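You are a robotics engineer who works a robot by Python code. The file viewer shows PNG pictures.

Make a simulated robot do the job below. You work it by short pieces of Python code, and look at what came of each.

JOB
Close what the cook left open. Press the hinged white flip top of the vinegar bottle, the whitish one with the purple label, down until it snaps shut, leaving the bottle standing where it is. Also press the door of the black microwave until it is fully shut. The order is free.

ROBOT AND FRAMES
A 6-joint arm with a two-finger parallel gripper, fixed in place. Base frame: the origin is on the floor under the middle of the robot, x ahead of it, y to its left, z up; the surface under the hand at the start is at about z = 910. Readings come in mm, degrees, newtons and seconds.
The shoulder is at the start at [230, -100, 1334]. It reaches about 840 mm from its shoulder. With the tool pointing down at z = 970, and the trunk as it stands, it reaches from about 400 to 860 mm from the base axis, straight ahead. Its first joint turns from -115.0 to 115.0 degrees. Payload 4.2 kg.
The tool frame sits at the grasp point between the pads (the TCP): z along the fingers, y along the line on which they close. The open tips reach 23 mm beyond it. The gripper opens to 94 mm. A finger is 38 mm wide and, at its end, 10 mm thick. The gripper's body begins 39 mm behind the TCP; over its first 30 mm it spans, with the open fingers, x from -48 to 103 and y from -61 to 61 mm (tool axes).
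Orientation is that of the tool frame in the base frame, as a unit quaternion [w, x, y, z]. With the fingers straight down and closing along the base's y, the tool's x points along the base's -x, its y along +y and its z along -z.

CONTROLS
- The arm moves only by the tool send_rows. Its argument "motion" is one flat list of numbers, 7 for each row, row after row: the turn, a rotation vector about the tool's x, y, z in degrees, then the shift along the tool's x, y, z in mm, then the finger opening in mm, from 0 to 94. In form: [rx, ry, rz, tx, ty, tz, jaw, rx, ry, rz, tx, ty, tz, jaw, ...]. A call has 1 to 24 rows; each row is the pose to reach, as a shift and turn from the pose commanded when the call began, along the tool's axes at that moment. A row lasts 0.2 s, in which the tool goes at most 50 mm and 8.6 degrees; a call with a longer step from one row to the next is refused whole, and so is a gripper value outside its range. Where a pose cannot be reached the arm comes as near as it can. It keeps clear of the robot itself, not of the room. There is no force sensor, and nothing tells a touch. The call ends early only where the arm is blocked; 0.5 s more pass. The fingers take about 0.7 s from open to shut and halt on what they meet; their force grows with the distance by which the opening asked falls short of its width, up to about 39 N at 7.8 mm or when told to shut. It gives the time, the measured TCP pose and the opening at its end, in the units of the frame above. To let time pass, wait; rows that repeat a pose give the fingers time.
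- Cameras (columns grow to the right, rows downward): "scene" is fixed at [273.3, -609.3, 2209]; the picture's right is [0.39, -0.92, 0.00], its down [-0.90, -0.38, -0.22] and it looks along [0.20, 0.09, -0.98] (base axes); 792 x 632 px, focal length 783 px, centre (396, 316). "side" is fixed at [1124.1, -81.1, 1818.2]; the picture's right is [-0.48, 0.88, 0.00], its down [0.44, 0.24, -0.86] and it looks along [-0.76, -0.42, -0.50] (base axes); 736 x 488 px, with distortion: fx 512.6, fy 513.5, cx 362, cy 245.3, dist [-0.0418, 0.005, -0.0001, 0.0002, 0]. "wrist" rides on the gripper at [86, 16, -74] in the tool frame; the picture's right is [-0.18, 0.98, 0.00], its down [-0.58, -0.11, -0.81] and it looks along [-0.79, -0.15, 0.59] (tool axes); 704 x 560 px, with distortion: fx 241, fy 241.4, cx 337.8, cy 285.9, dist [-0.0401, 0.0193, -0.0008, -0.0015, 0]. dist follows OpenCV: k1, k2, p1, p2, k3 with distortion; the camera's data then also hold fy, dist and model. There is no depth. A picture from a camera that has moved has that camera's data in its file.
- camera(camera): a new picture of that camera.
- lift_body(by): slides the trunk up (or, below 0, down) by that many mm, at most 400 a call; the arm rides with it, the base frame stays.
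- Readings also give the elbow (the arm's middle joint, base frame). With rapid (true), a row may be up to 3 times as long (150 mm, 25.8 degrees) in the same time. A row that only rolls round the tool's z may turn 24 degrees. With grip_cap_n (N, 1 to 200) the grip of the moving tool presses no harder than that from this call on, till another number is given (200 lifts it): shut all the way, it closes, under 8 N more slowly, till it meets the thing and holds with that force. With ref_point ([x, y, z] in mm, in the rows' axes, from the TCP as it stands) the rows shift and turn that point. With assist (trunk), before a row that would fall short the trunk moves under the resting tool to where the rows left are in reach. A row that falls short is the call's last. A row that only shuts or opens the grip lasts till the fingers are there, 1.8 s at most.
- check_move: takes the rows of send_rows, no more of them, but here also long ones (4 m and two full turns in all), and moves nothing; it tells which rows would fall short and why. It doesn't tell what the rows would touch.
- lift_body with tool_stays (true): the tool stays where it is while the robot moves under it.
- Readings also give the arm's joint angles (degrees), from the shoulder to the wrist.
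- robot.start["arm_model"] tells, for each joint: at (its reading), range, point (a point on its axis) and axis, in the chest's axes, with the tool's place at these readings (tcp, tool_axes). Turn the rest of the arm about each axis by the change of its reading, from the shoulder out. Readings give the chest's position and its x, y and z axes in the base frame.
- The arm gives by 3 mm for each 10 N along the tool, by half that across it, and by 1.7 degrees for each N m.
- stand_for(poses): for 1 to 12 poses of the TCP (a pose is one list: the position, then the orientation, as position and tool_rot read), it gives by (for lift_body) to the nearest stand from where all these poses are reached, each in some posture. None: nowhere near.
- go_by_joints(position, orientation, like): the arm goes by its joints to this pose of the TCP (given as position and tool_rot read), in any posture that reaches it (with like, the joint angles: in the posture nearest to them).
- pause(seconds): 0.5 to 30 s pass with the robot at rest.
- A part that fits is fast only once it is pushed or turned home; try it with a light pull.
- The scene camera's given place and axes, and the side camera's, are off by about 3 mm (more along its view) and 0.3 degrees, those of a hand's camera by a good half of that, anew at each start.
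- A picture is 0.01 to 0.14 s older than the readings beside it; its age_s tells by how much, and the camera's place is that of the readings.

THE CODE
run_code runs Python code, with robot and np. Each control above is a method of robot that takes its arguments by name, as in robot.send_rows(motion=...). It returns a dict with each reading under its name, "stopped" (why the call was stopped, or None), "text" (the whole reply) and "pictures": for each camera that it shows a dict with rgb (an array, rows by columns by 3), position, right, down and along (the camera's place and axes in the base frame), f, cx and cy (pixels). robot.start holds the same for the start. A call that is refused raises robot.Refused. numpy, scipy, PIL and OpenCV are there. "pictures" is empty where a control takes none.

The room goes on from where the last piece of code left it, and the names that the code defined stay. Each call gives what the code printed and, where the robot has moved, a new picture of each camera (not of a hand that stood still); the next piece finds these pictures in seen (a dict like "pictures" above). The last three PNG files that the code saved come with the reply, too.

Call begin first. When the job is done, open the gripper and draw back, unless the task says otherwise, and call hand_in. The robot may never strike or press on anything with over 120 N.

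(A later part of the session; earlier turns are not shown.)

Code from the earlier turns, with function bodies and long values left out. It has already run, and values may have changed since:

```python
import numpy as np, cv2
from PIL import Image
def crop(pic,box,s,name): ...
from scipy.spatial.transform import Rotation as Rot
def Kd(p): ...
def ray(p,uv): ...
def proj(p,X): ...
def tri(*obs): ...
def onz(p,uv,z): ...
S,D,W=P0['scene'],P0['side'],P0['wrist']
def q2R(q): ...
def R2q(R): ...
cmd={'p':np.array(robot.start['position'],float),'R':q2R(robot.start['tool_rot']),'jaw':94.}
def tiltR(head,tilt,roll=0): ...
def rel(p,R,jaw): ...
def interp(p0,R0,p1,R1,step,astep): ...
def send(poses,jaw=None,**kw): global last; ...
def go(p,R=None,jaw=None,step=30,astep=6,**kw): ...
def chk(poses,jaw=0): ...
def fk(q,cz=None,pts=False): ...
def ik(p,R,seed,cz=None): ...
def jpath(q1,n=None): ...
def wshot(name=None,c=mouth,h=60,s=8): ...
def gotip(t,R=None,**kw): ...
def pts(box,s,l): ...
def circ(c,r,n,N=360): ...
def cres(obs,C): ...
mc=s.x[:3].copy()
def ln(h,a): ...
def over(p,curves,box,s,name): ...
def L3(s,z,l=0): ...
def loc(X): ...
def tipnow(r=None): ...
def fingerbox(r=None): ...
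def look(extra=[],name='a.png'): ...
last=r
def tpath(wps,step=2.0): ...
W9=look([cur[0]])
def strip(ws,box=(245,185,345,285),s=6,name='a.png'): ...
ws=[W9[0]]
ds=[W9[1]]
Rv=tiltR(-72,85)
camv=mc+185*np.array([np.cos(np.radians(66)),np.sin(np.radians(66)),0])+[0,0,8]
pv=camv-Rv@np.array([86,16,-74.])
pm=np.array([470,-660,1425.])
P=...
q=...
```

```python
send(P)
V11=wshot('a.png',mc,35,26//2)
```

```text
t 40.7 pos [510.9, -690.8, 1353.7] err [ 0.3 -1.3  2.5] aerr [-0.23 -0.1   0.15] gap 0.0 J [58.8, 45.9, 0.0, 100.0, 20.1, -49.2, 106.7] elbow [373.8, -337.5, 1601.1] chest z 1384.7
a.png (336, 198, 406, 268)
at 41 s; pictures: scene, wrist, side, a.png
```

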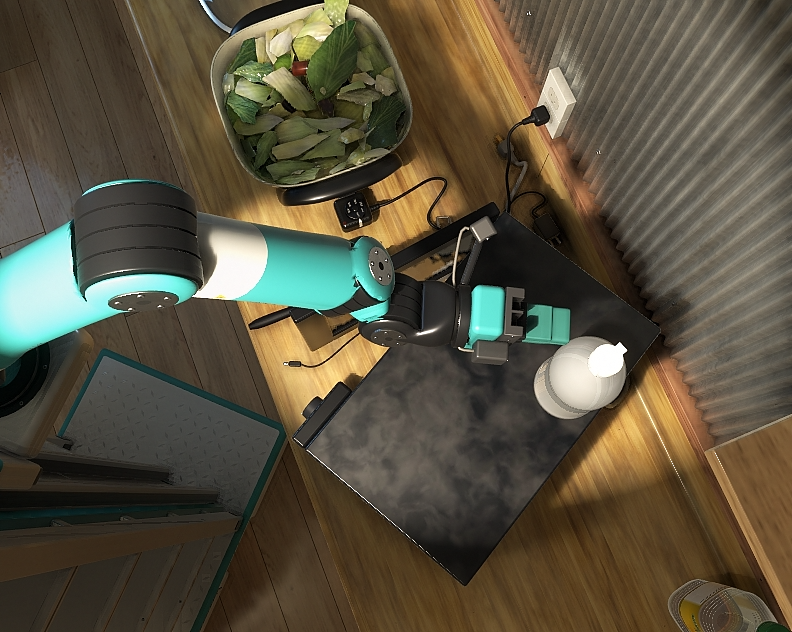

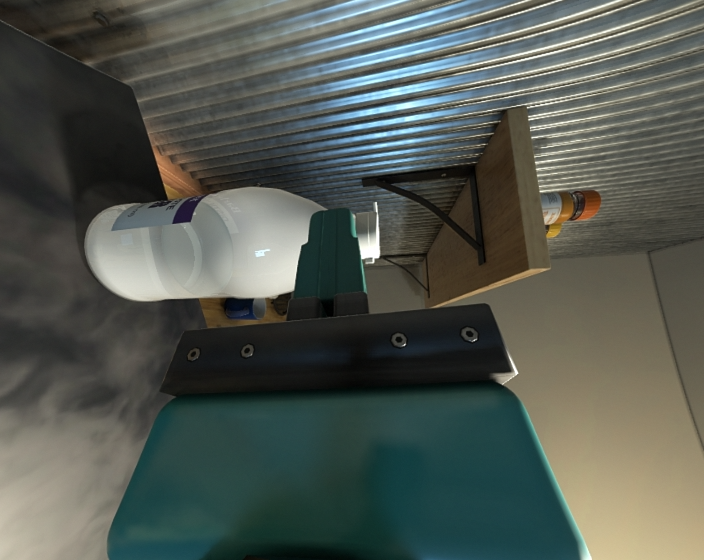

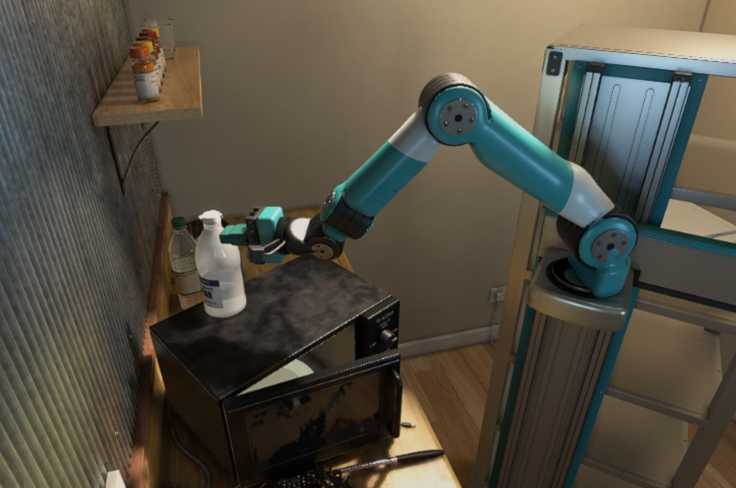

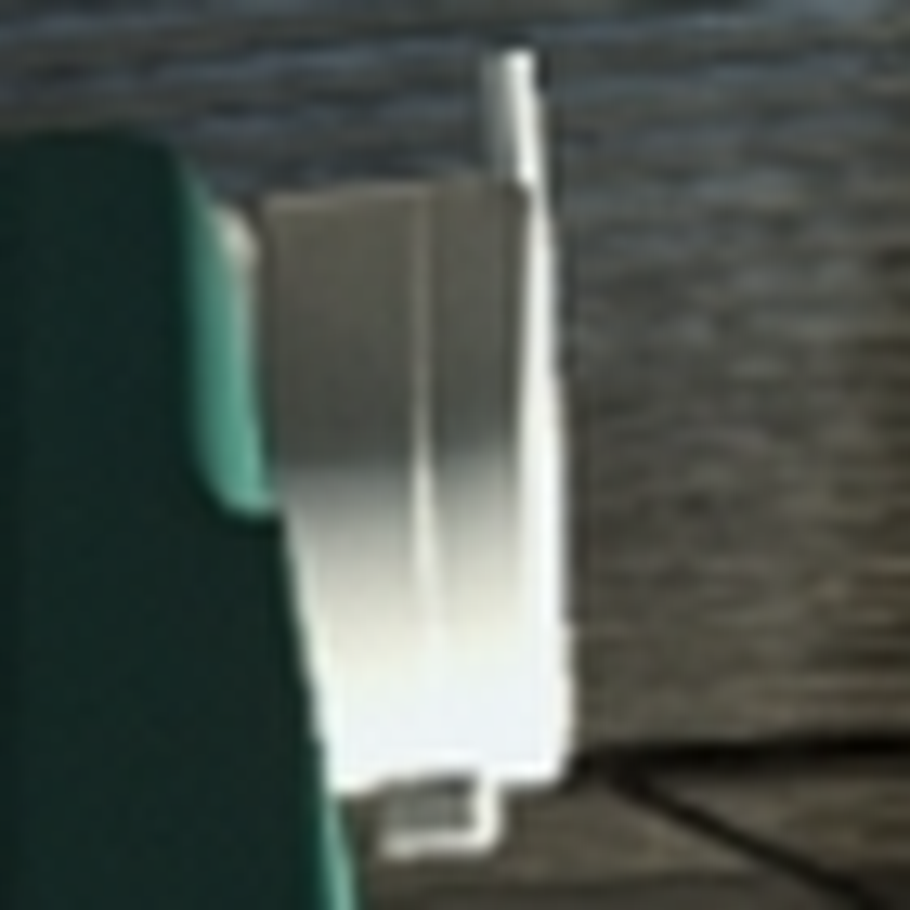

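```python
ZT=1149
for n_,uv in dict(outfree=(290,310),infree=(295,320.7),outhinge=(493.3,201.7),inhinge=(500,212.3),panA=(339.3,381.7),panB=(292.7,437.7),panAi=(351.7,390),panBi=(305,447.3),bodyH=(505,212)).items():
    print(n_,onz(S,uv,ZT))
print('handle',tri((S,(293,289)),(D,(130+1078/4,230+605/4))))
for head,tip in [(-130,[523,-384,1115]),(-120,[480,-440,1115]),(-107,[443,-499,1115]),(-107,[523,-384,1115])]:
  for tl in (40,50,60):
    R=tiltR(head,tl)
    print(head,tl,ik(np.array(tip)-23*R[:,2],R,[40,50,0,100,40,0,140],1385),ik(np.array(tip)-23*R[:,2],R,[40,50,0,100,40,0,140],1335))
```

```text
outfree [ 445.9 -377.  1149. ]
infree [ 434.7 -389.7 1149. ]
outhinge [ 704.3 -580.  1149. ]
inhinge [ 693.  -594.6 1149. ]
panA [ 380.5 -480.5 1149. ]
panB [ 287.1 -453.3 1149. ]
panAi [ 376.6 -500.6 1149. ]
panBi [ 281.9 -473.7 1149. ]
bodyH [ 696.2 -601.1 1149. ]
handle (array([ 479.6, -359.3, 1118.6]), [2.5, 2.5])
-130 40 (array([ 20.9,  59. ,   0. , 102.9,  43.7,  31.1, 172. ]), 37.4) (array([ 20.3,  51.2,   0. , 107. ,  44.9,  32.9, 172. ]), 28.7)
-130 50 (array([ 15.8,  66.2,   0. ,  96.5,  56.6,  34.9, 172. ]), 33.7) (array([ 15.5,  57.7,   0. , 102.4,  56.7,  35.1, 172. ]), 25.8)
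-130 60 (array([ 12.1,  73.1,   0. ,  91.1,  67.9,  36.1, 172. ]), 25.8) (array([ 11.9,  64.4,   0. ,  98.1,  67.5,  35.9, 172. ]), 19.8)
-120 40 (array([ 29.7,  55.1,   0. , 115.8,  39.3,   8.1, 172. ]), 9.4) (array([ 28.8,  47.5,   0. , 119.2,  40.8,  11. , 172. ]), 1.2)
-120 50 (array([ 25.3,  60.3,   0. , 111.9,  48.9,  11. , 172. ]), 20.2) (array([ 24.6,  52.5,   0. , 116.4,  50.1,  12.7, 172. ]), 11.9)
-120 60 (array([ 21.1,  67.2,   0. , 106.2,  59.8,  15. , 172. ]), 27.2) (array([ 20.7,  59. ,   0. , 112.1,  60.2,  15.3, 172. ]), 19.8)
-107 40 (array([ 40.8,  54.5,   0. , 120.3,  36.8, -10.8, 158.1]), 0.0) (array([ 40.8,  46.1,   0. , 123. ,  36.3,  -6.3, 154.6]), 0.0)
-107 50 (array([ 35.3,  60. ,   0. , 120.5,  48.6, -14.2, 168.4]), 0.0) (array([ 35.4,  51.4,   0. , 124. ,  47.7, -10.9, 164.4]), 0.0)
-107 60 (array([ 31.9,  65.2,   0. , 117.9,  57.6, -13.2, 172. ]), 12.0) (array([ 31.3,  57.5,   0. , 123. ,  58.4, -12.1, 172. ]), 4.7)
-107 40 (array([ 19.5,  54. ,   0. , 120.4,  38.6,   3.5, 172. ]), 10.0) (array([ 18.5,  46.2,   0. , 123.8,  40.1,   6.9, 172. ]), 1.8)
-107 50 (array([ 15.3,  58.7,   0. , 116.9,  47.4,   6.7, 172. ]), 23.7) (array([ 14.4,  50.9,   0. , 121.2,  48.7,   8.7, 172. ]), 15.3)
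-107 60 (array([ 10.9,  65.5,   0. , 111.2,  57.9,  11.5, 172. ]), 33.9) (array([ 10.5,  57.2,   0. , 117. ,  58.4,  12. , 172. ]), 26.1)
at 41 s; pictures: none, as the robot has not moved
```

```python
Hd=np.array([695.,-597.,0]) # about the hinge, inner corner
def dvec(a):
    t=np.radians(163.5-a);u=np.array([np.cos(t),np.sin(t),0]);n=np.array([np.sin(t),-np.cos(t),0]);return u,n
print(np.degrees(np.arctan2(-377+580,445.9-704.3)),np.degrees(np.arctan2(-453.3+480.5,287.1-380.5)),np.degrees(np.arctan2(-473.7+601.1,281.9-696.2)))
TD=52
def doorpose(a,off,rad=255,z=1112):
    u,n=dvec(a);R=tiltR(np.degrees(np.arctan2(-n[1],-n[0])),TD,90)
    edge=Hd+rad*u+(21+off)*n+[0,0,z+15]
    return edge-23*R[:,2]-18*R[:,0],R
cz=last['chest position'][2]
for a,off in [(22,60),(22,0),(10,0),(0,0),(0,-10)]:
    p,R=doorpose(a,off);print(a,off,p.round(),ik(p,R,[20,55,0,110,45,10,-90],cz))
pr=cmd['p']-90*cmd['R'][:,2]+[0,0,30]
qr,e=ik(pr,cmd['R'],last['joint angles'],cz);print(qr,e)
pa,Ra=doorpose(22,50);pa=pa+[0,0,150]
qa,e=ik(pa,Ra,[20,55,0,110,45,10,-90],cz);print(qa,e)
PP=[fk(qr+(qa-qr)*i/36,cz) for i in range(1,37)];PP[-1]=(pa,Ra)
for p,R in PP[::3]: print(p.round(),(p+R@[103,16,-74]).round())
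print(max(np.degrees(Rot.from_matrix(a[1].T@b[1]).magnitude()) for a,b in zip(PP,PP[1:])))
```

```text
141.8466906709924 163.7633544102259 162.90698959238662
22 60 [ 564. -352. 1127.] (array([ 10.7,  65.6,   0. ,  99.8,  54.2,  30.7, -84.8]), 0.0)
22 0 [ 527. -399. 1127.] (array([ 18.1,  64.5,   0. , 104.1,  53.4,  23.1, -86.7]), 0.0)
10 0 [ 489. -438. 1127.] (array([ 24.6,  62.5,   0. , 114.1,  52.1,   3.6, -91.5]), 0.0)
0 0 [ 465. -476. 1127.] (array([ 32.2,  61.8,   0. , 118.5,  51. , -12.5, -99.6]), 0.0)
0 -10 [ 462. -486. 1127.] (array([  33.8,   61.8,    0. ,  117.6,   50.6,  -13.1, -101.3]), 0.0)
[ 53.5  33.6   0.  120.4  32.6 -54.1 119.1] 0.0
[ 11.2  45.3   0.  106.1  62.3  37.8 -99.4] 0.0
[ 488. -602. 1382.] [ 566. -501. 1394.]
[ 503. -593. 1364.] [ 577. -490. 1347.]
[ 516. -581. 1347.] [ 573. -475. 1305.]
[ 526. -567. 1332.] [ 557. -457. 1275.]
[ 535. -551. 1319.] [ 534. -438. 1259.]
[ 542. -533. 1307.] [ 509. -420. 1258.]
[ 548. -512. 1298.] [ 488. -403. 1271.]
[ 552. -490. 1291.] [ 474. -389. 1294.]
[ 555. -466. 1285.] [ 471. -377. 1324.]
[ 557. -439. 1281.] [ 479. -369. 1354.]
[ 558. -411. 1278.] [ 497. -363. 1380.]
[ 558. -381. 1277.] [ 522. -358. 1398.]
7.125582073908325
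at 41 s; pictures: none, as the robot has not moved
```

```python
go(pr,step=20)
send(PP)
V12=robot.camera(camera='wrist')['pictures']['wrist']
```

```text
t 42.3 pos [482.7, -603.4, 1393.4] err [-0.2  0.8  4.3] aerr [-0.13 -0.17  0.24] gap 0.0 J [53.8, 32.9, 0.0, 120.3, 31.5, -53.9, 117.9] elbow [358.0, -277.5, 1658.7] chest z 1384.7
t 50.2 pos [556.3, -360.1, 1277.6] err [-1.5 -0.3  0.6] aerr [-0.   -0.07  0.35] gap 0.0 J [11.2, 44.9, 0.0, 106.7, 62.0, 37.4, -99.3] elbow [498.1, -155.1, 1610.6] chest z 1384.7
at 50 s; pictures: scene, wrist, side
```

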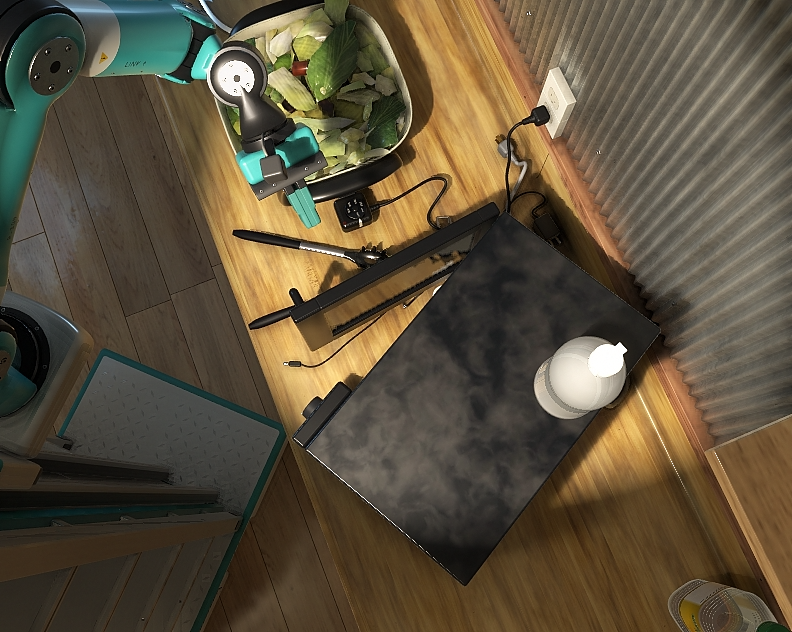

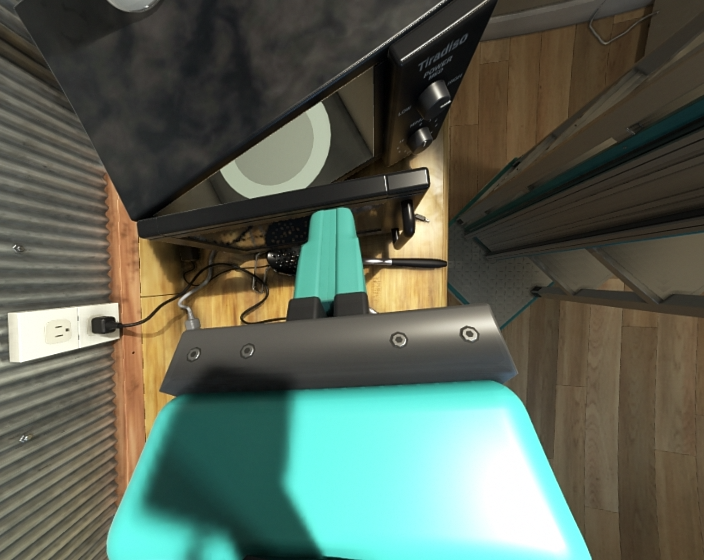

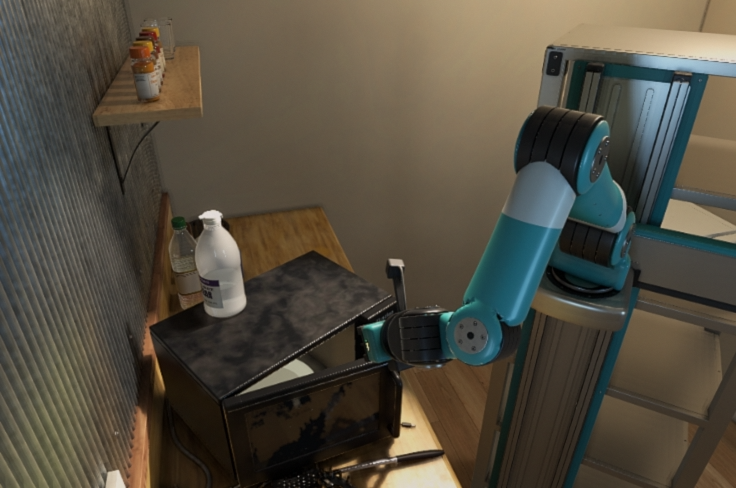

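```python
def doortop(a):
    u,n=dvec(a);h=Hd+[0,0,ZT];return np.array([h,h+332*u,h+332*u+20*n,h+20*n,h])
over(V12,[(doortop(22),(255,0,0)),(doortop(0),(0,255,0))],(100,0,520,290),3,'a.png')
go(*doorpose(22,50),step=20)
go(*doorpose(22,35),step=10)
V13=robot.camera(camera='wrist')['pictures']['wrist']
over(V13,[(doortop(22),(255,0,0)),(doortop(0),(0,255,0))],(0,0,704,330),2,'b.png');
```

```text
t 52.2 pos [557.6, -361.5, 1126.3] err [-0.2 -1.7 -0.7] aerr [ 0.02 -0.11  0.07] gap 0.0 J [12.1, 65.3, 0.0, 100.7, 53.9, 29.0, -85.1] elbow [554.5, -170.4, 1497.9] chest z 1384.8
t 53.1 pos [549.4, -371.7, 1126.1] err [ 0.9 -0.1 -0.9] aerr [ 0.09 -0.14  0.23] gap 0.0 J [13.8, 65.0, 0.0, 101.9, 53.6, 27.2, -85.4] elbow [552.0, -177.5, 1499.3] chest z 1384.7
at 53 s; pictures: scene, wrist, side, a.png, b.png
```

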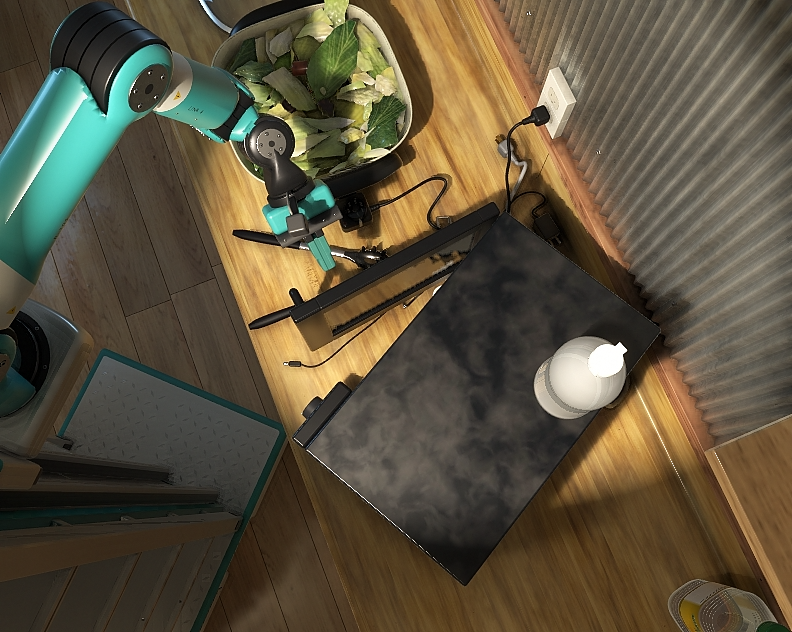

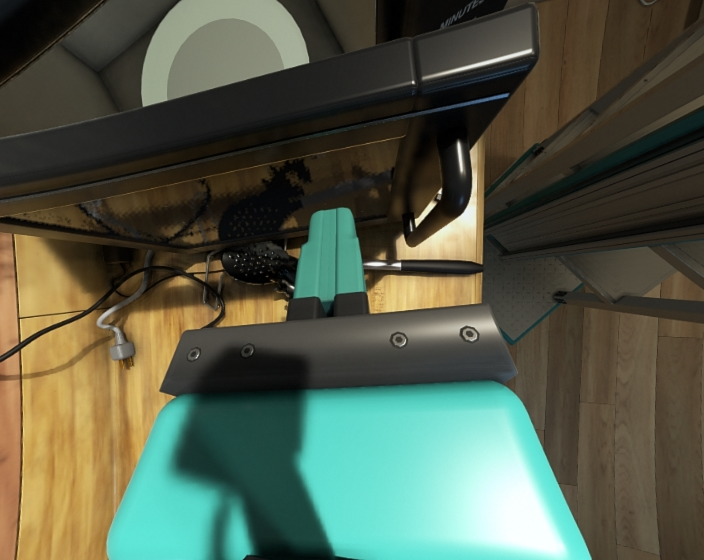

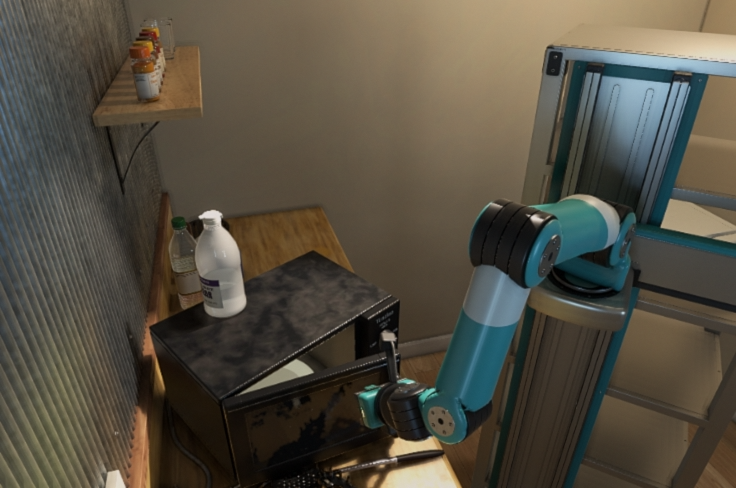

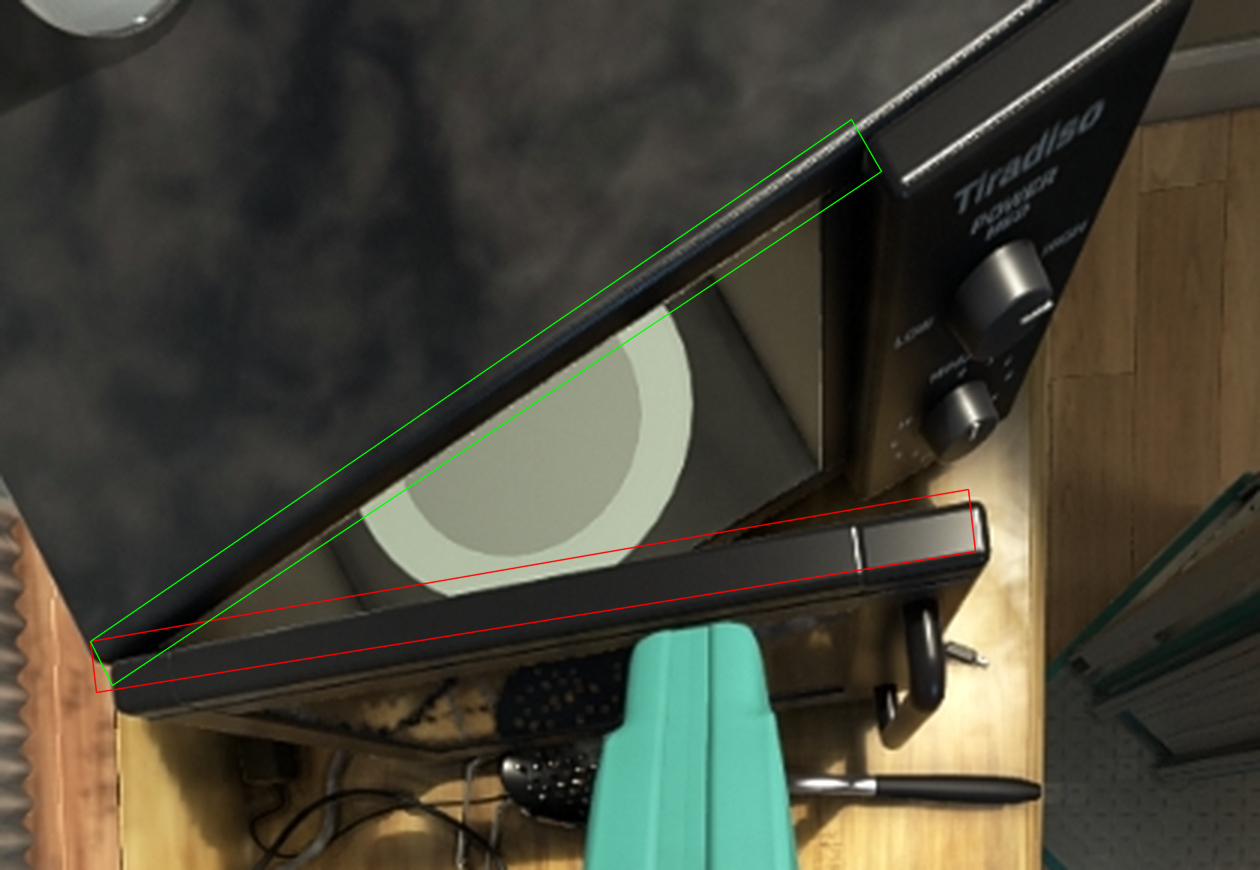

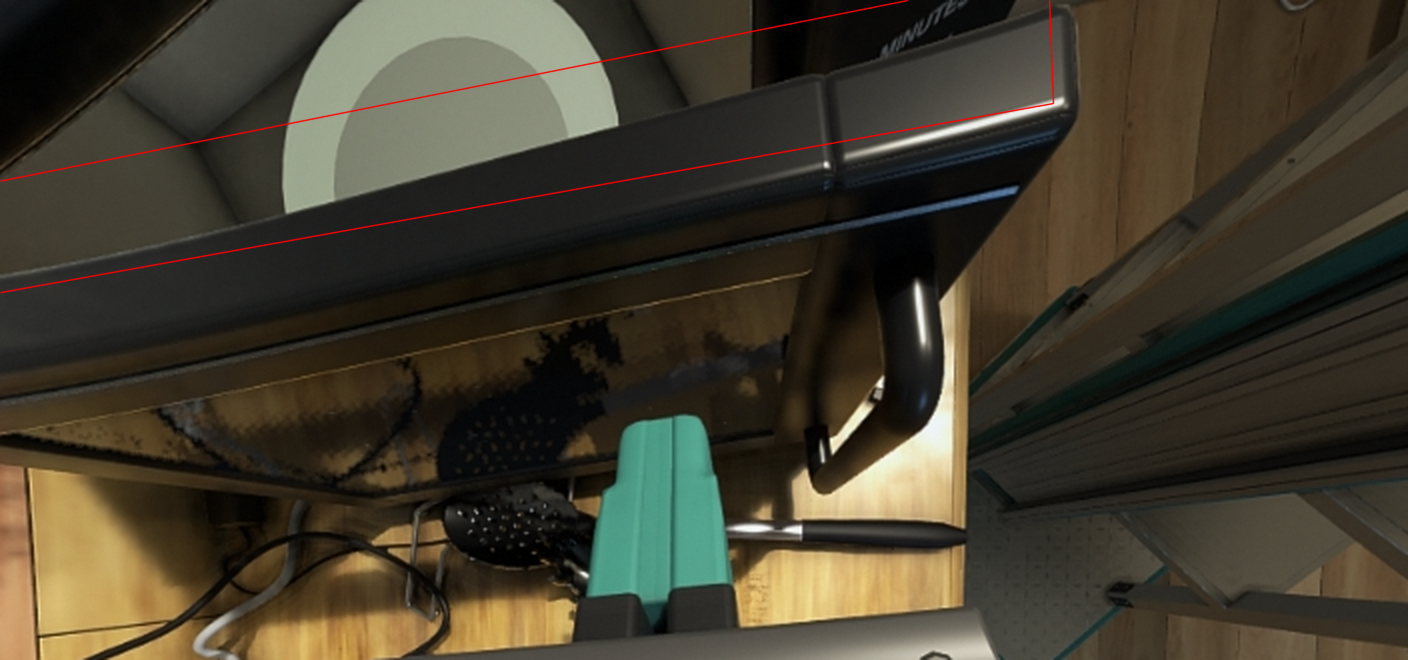

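```python
def a12(x,y): return (V12,(100+x/3,y/3))
def a13(x,y): return (V13,(x/2,y/2))
print('outfree',tri(a12(988,555),a13(1075,112)))
print('infree',tri(a12(985,503),a13(1070,8)))
print('groove out',tri(a12(860,571),a13(830,168)))
print('groove in',tri(a12(856,527),a13(820,77)))
print('handle',tri(a12(928,705),a13(912,410)))
for z in (1141,1143,1145):
    print(z,'panel',onz(*a12(903,187),z),onz(*a12(1165,3),z),'hinge out',onz(*a12(117,708),z),'hinge in',onz(*a12(112,665),z),'door',onz(*a12(988,555),z))
```

```text
outfree (array([ 445.2, -371.2, 1147.5]), [0.0, 0.0])
infree (array([ 433.5, -384.3, 1146. ]), [0.3, 0.3])
groove out (array([ 476.1, -397.5, 1146.2]), [0.3, 0.3])
groove in (array([ 468.1, -408.3, 1149.7]), [0.2, 0.2])
handle (array([ 484.8, -352.2, 1115.4]), [1.4, 1.4])
1141 panel [ 376.  -478.9 1141. ] [ 289.9 -454.2 1141. ] hinge out [ 710.7 -577.9 1141. ] hinge in [ 699.8 -591.4 1141. ] door [ 442.5 -371.8 1141. ]
1143 panel [ 377.3 -477.9 1143. ] [ 291.9 -453.3 1143. ] hinge out [ 709.4 -576.  1143. ] hinge in [ 698.6 -589.4 1143. ] door [ 443.3 -371.6 1143. ]
1145 panel [ 378.7 -476.8 1145. ] [ 293.9 -452.5 1145. ] hinge out [ 708.1 -574.2 1145. ] hinge in [ 697.4 -587.5 1145. ] door [ 444.1 -371.4 1145. ]
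at 53 s; pictures: none, as the robot has not moved
```

```python
def dp(a,off=0): return doorpose(a,off+5.4,rad=265,z=1108)
go(*dp(21.1,10),step=6)
go(*dp(21.1,0),step=2)
send([dp(a) for a in np.linspace(21.1,4,24)[1:]])
def dlook():
    s=robot.camera(camera='scene')['pictures']['scene'];crop(s,(270,280,450,470),5,'a.png');return s
s1=dlook()
```

```text
t 54.5 pos [523.4, -384.6, 1123.3] err [-1.7 -1.3  0.3] aerr [ 0.01 -0.12  0.32] gap 0.0 J [16.3, 64.0, 0.0, 107.0, 52.4, 21.9, -84.0] elbow [545.3, -191.5, 1505.5] chest z 1384.7
t 55.9 pos [517.7, -391.8, 1124.0] err [-1.3 -0.5  1. ] aerr [ 0.01 -0.12  0.32] gap 0.0 J [17.6, 64.1, 0.0, 107.3, 52.4, 20.8, -84.6] elbow [543.8, -201.3, 1506.8] chest z 1384.7
t 60.9 pos [464.9, -453.4, 1122.1] err [-1.4 -1.3 -0.9] aerr [-0.    0.13 -0.06] gap 0.0 J [28.4, 62.6, 0.0, 119.2, 52.0, -7.3, -93.5] elbow [517.8, -258.4, 1515.0] chest z 1384.7
at 61 s; pictures: scene, wrist, side, a.png
```

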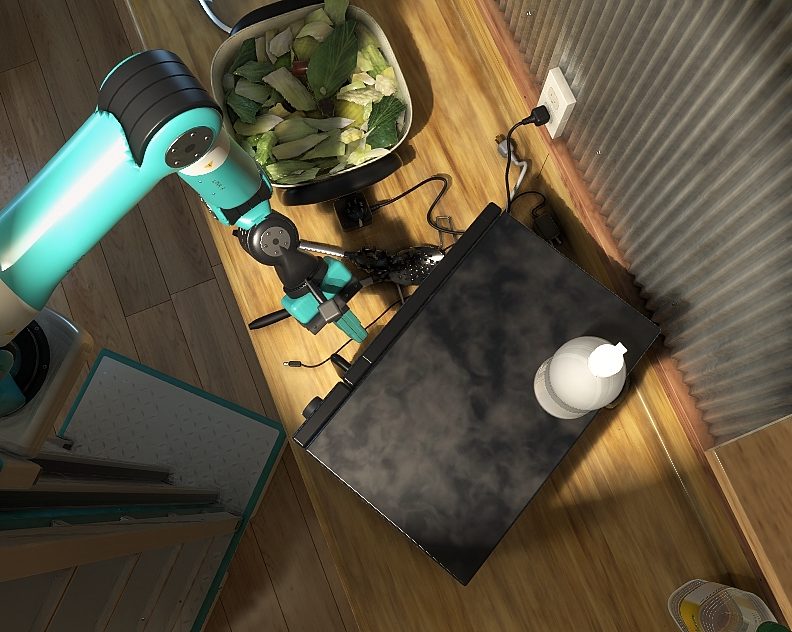

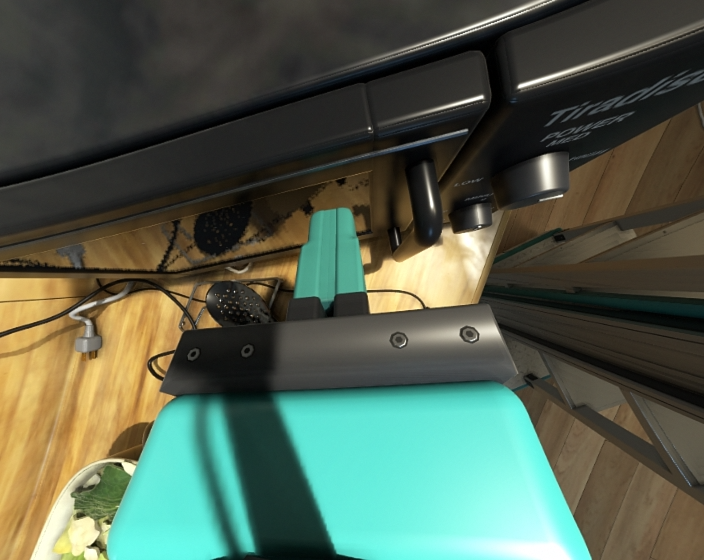

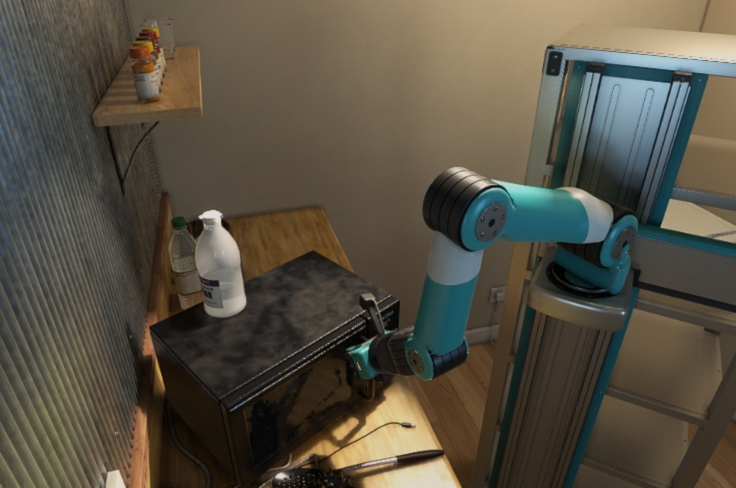

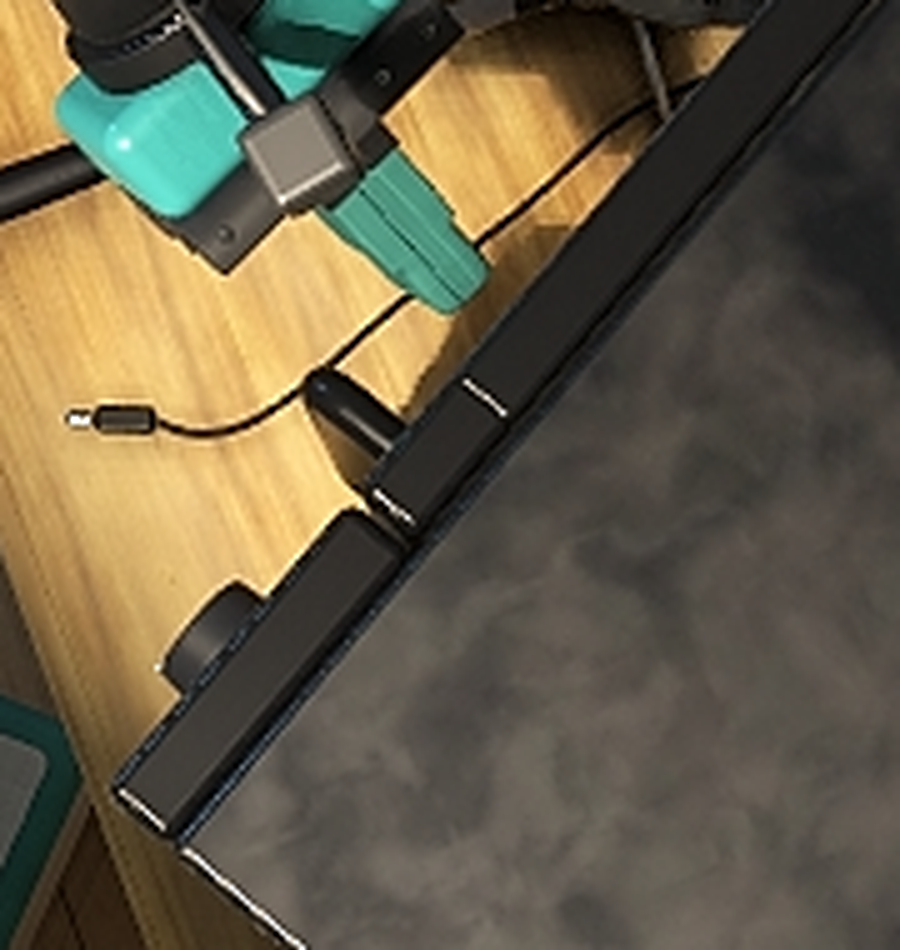

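```python
send([dp(a) for a in np.linspace(4,0.4,9)[1:]])
u0,n0=dvec(0)
ws=[robot.camera(camera='wrist')['pictures']['wrist']]
for off in (-1,-4):
    r=go(*dp(0,off),step=1)
    print(off,'held back',((np.array(r['position'])-cmd['p'])@n0).round(1))
    ws.append(robot.camera(camera='wrist')['pictures']['wrist'])
strip(ws,(400,0,600,200),3,'b.png')
s2=dlook()
```

```text
t 62.6 pos [457.2, -464.1, 1124.2] err [-0.4  2.7  1.2] aerr [-0.06  0.07 -0.05] gap 0.0 J [31.1, 62.2, 0.0, 120.7, 51.6, -12.8, -96.6] elbow [511.5, -267.5, 1514.3] chest z 1386.5
t 63.3 pos [456.9, -464.0, 1124.2] err [0.5 5.4 1.2] aerr [-0.01  0.16  0.14] gap 0.0 J [31.3, 62.1, 0.0, 120.9, 51.5, -13.5, -96.9] elbow [509.6, -268.5, 1516.6] chest z 1385.3
-1 held back 5.3
t 64.0 pos [456.9, -464.1, 1124.3] err [1.3 8.2 1.3] aerr [0.35 0.11 0.14] gap 0.0 J [31.4, 62.0, 0.0, 120.9, 51.2, -13.4, -97.3] elbow [508.6, -270.4, 1513.2] chest z 1385.2
-4 held back 8.2
at 64 s; pictures: scene, wrist, side, b.png, a.png
```

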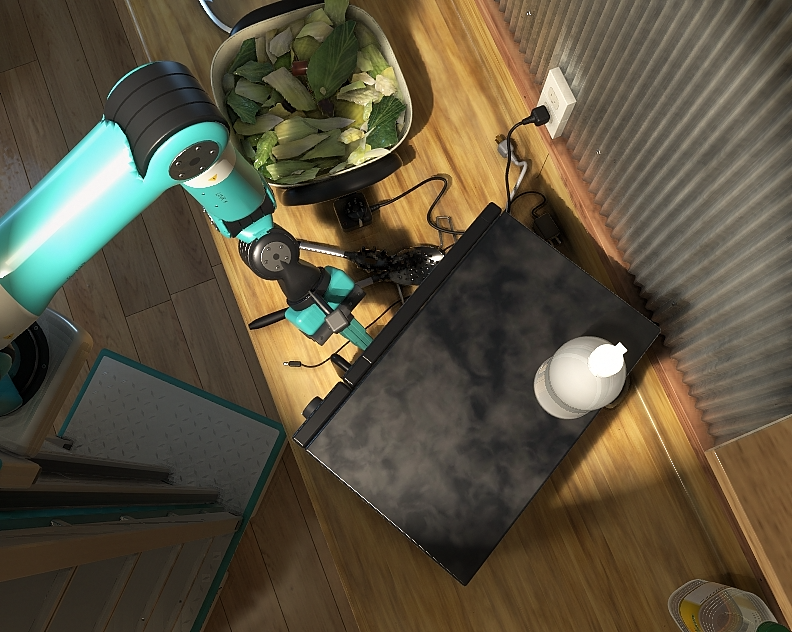

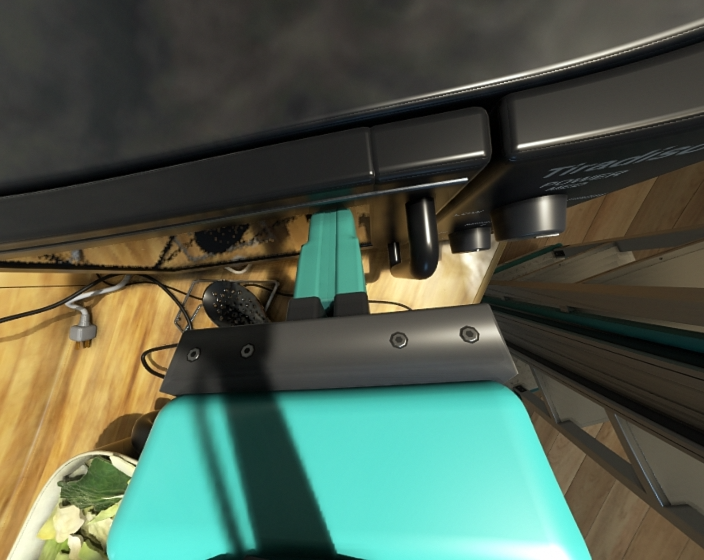

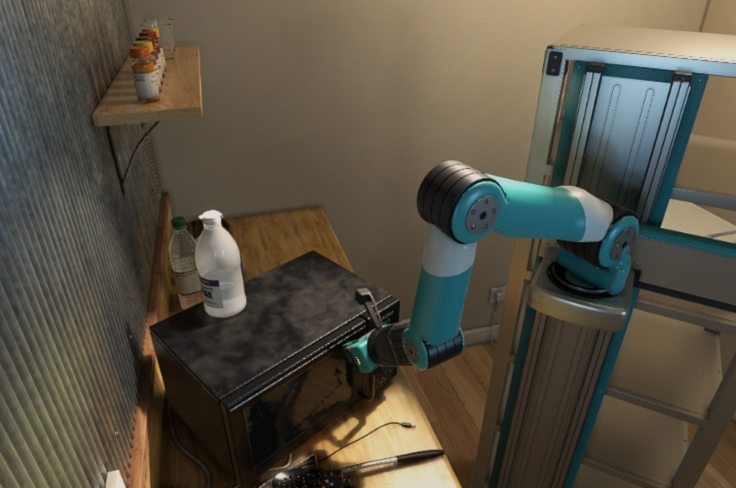

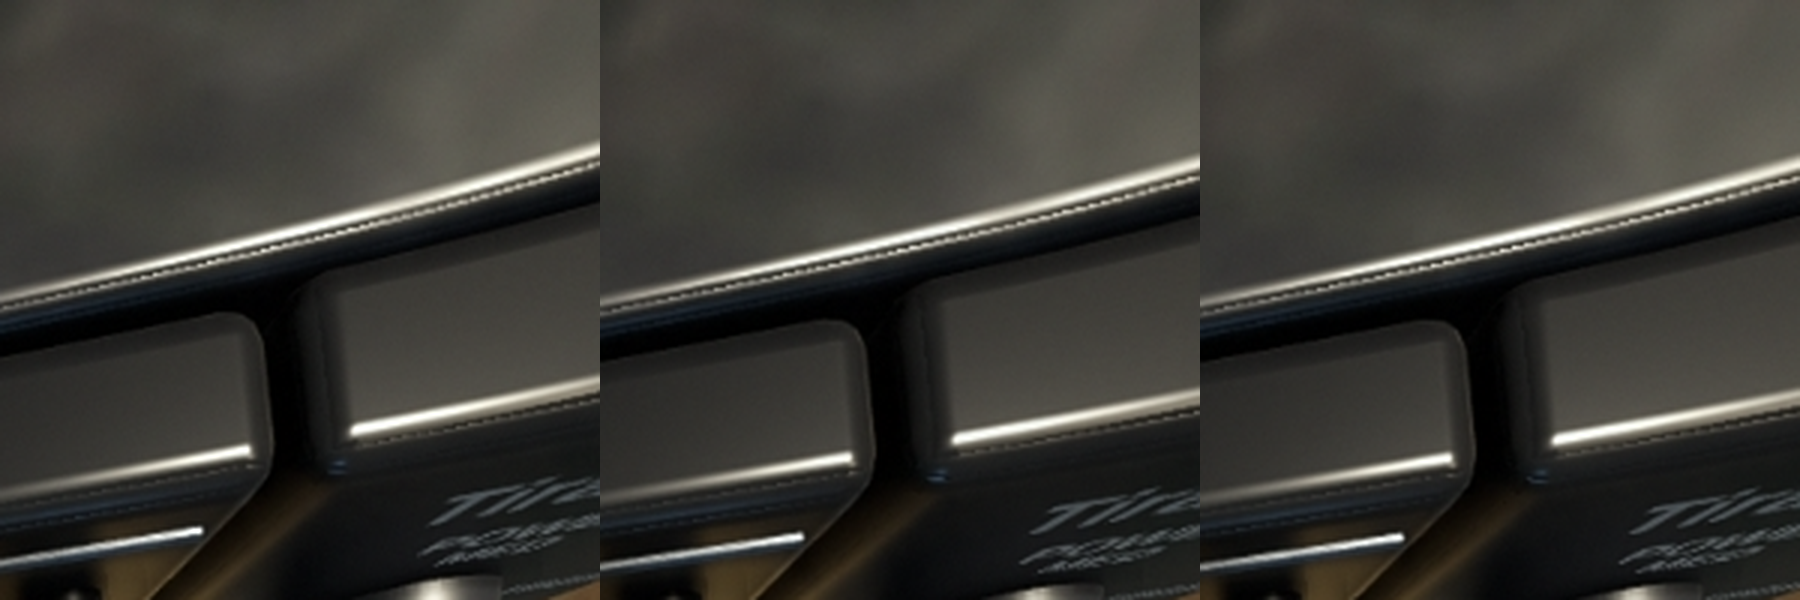

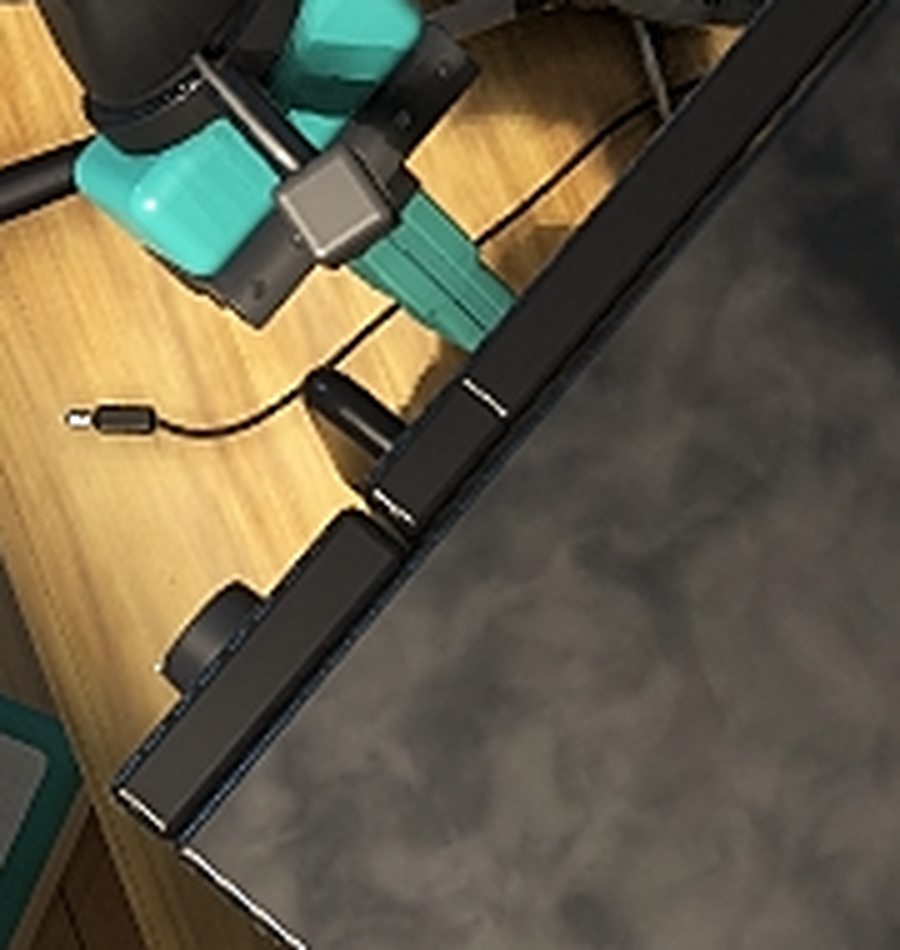

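```python
go(*dp(0,12),step=3)
go(*dp(0,70),step=15)
go(cmd['p']+[20,20,220],step=30)
send([(cmd['p'],cmd['R'])]*4,jaw=94)
robot.pause(seconds=3)
sF=robot.camera(camera='scene')['pictures']['scene'];dF=robot.camera(camera='side')['pictures']['side']
Image.fromarray(np.hstack([over(S,[],(220,170,680,600),2,None),over(sF,[],(220,170,680,600),2,None)])).save('a.png')
Image.fromarray(np.hstack([over(D,[],(140,180,460,488),3,None),over(dF,[],(140,180,460,488),3,None)])).save('b.png')
crop(sF,(280,330,400,460),7,'c.png')
```

```text
t 65.7 pos [458.7, -457.1, 1123.0] err [-1.4 -0.2  0. ] aerr [0.01 0.05 0.29] gap 0.0 J [30.0, 62.1, 0.0, 121.7, 51.8, -13.0, -95.5] elbow [511.3, -264.1, 1515.0] chest z 1383.6
t 66.9 pos [476.9, -400.3, 1124.8] err [0.3 1.  1.8] aerr [-0.09  0.1   0.18] gap 0.0 J [19.6, 62.1, 0.0, 125.4, 52.5, -7.1, -86.1] elbow [538.2, -209.7, 1516.3] chest z 1383.6
t 68.9 pos [494.9, -380.4, 1344.4] err [-1.7  0.9  1.4] aerr [0.08 0.04 0.11] gap 0.0 J [15.1, 24.4, 0.0, 129.7, 55.2, 16.6, -110.3] elbow [401.5, -145.3, 1690.0] chest z 1383.6
t 70.4 pos [495.0, -380.4, 1344.7] err [-1.6  0.9  1.7] aerr [-0.13  0.07  0.1 ] gap 93.8 J [15.0, 24.5, 0.0, 129.7, 55.4, 16.5, -110.1] elbow [401.5, -145.3, 1690.0] chest z 1383.6
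at 73 s; pictures: scene, wrist, side, a.png, b.png, c.png
```

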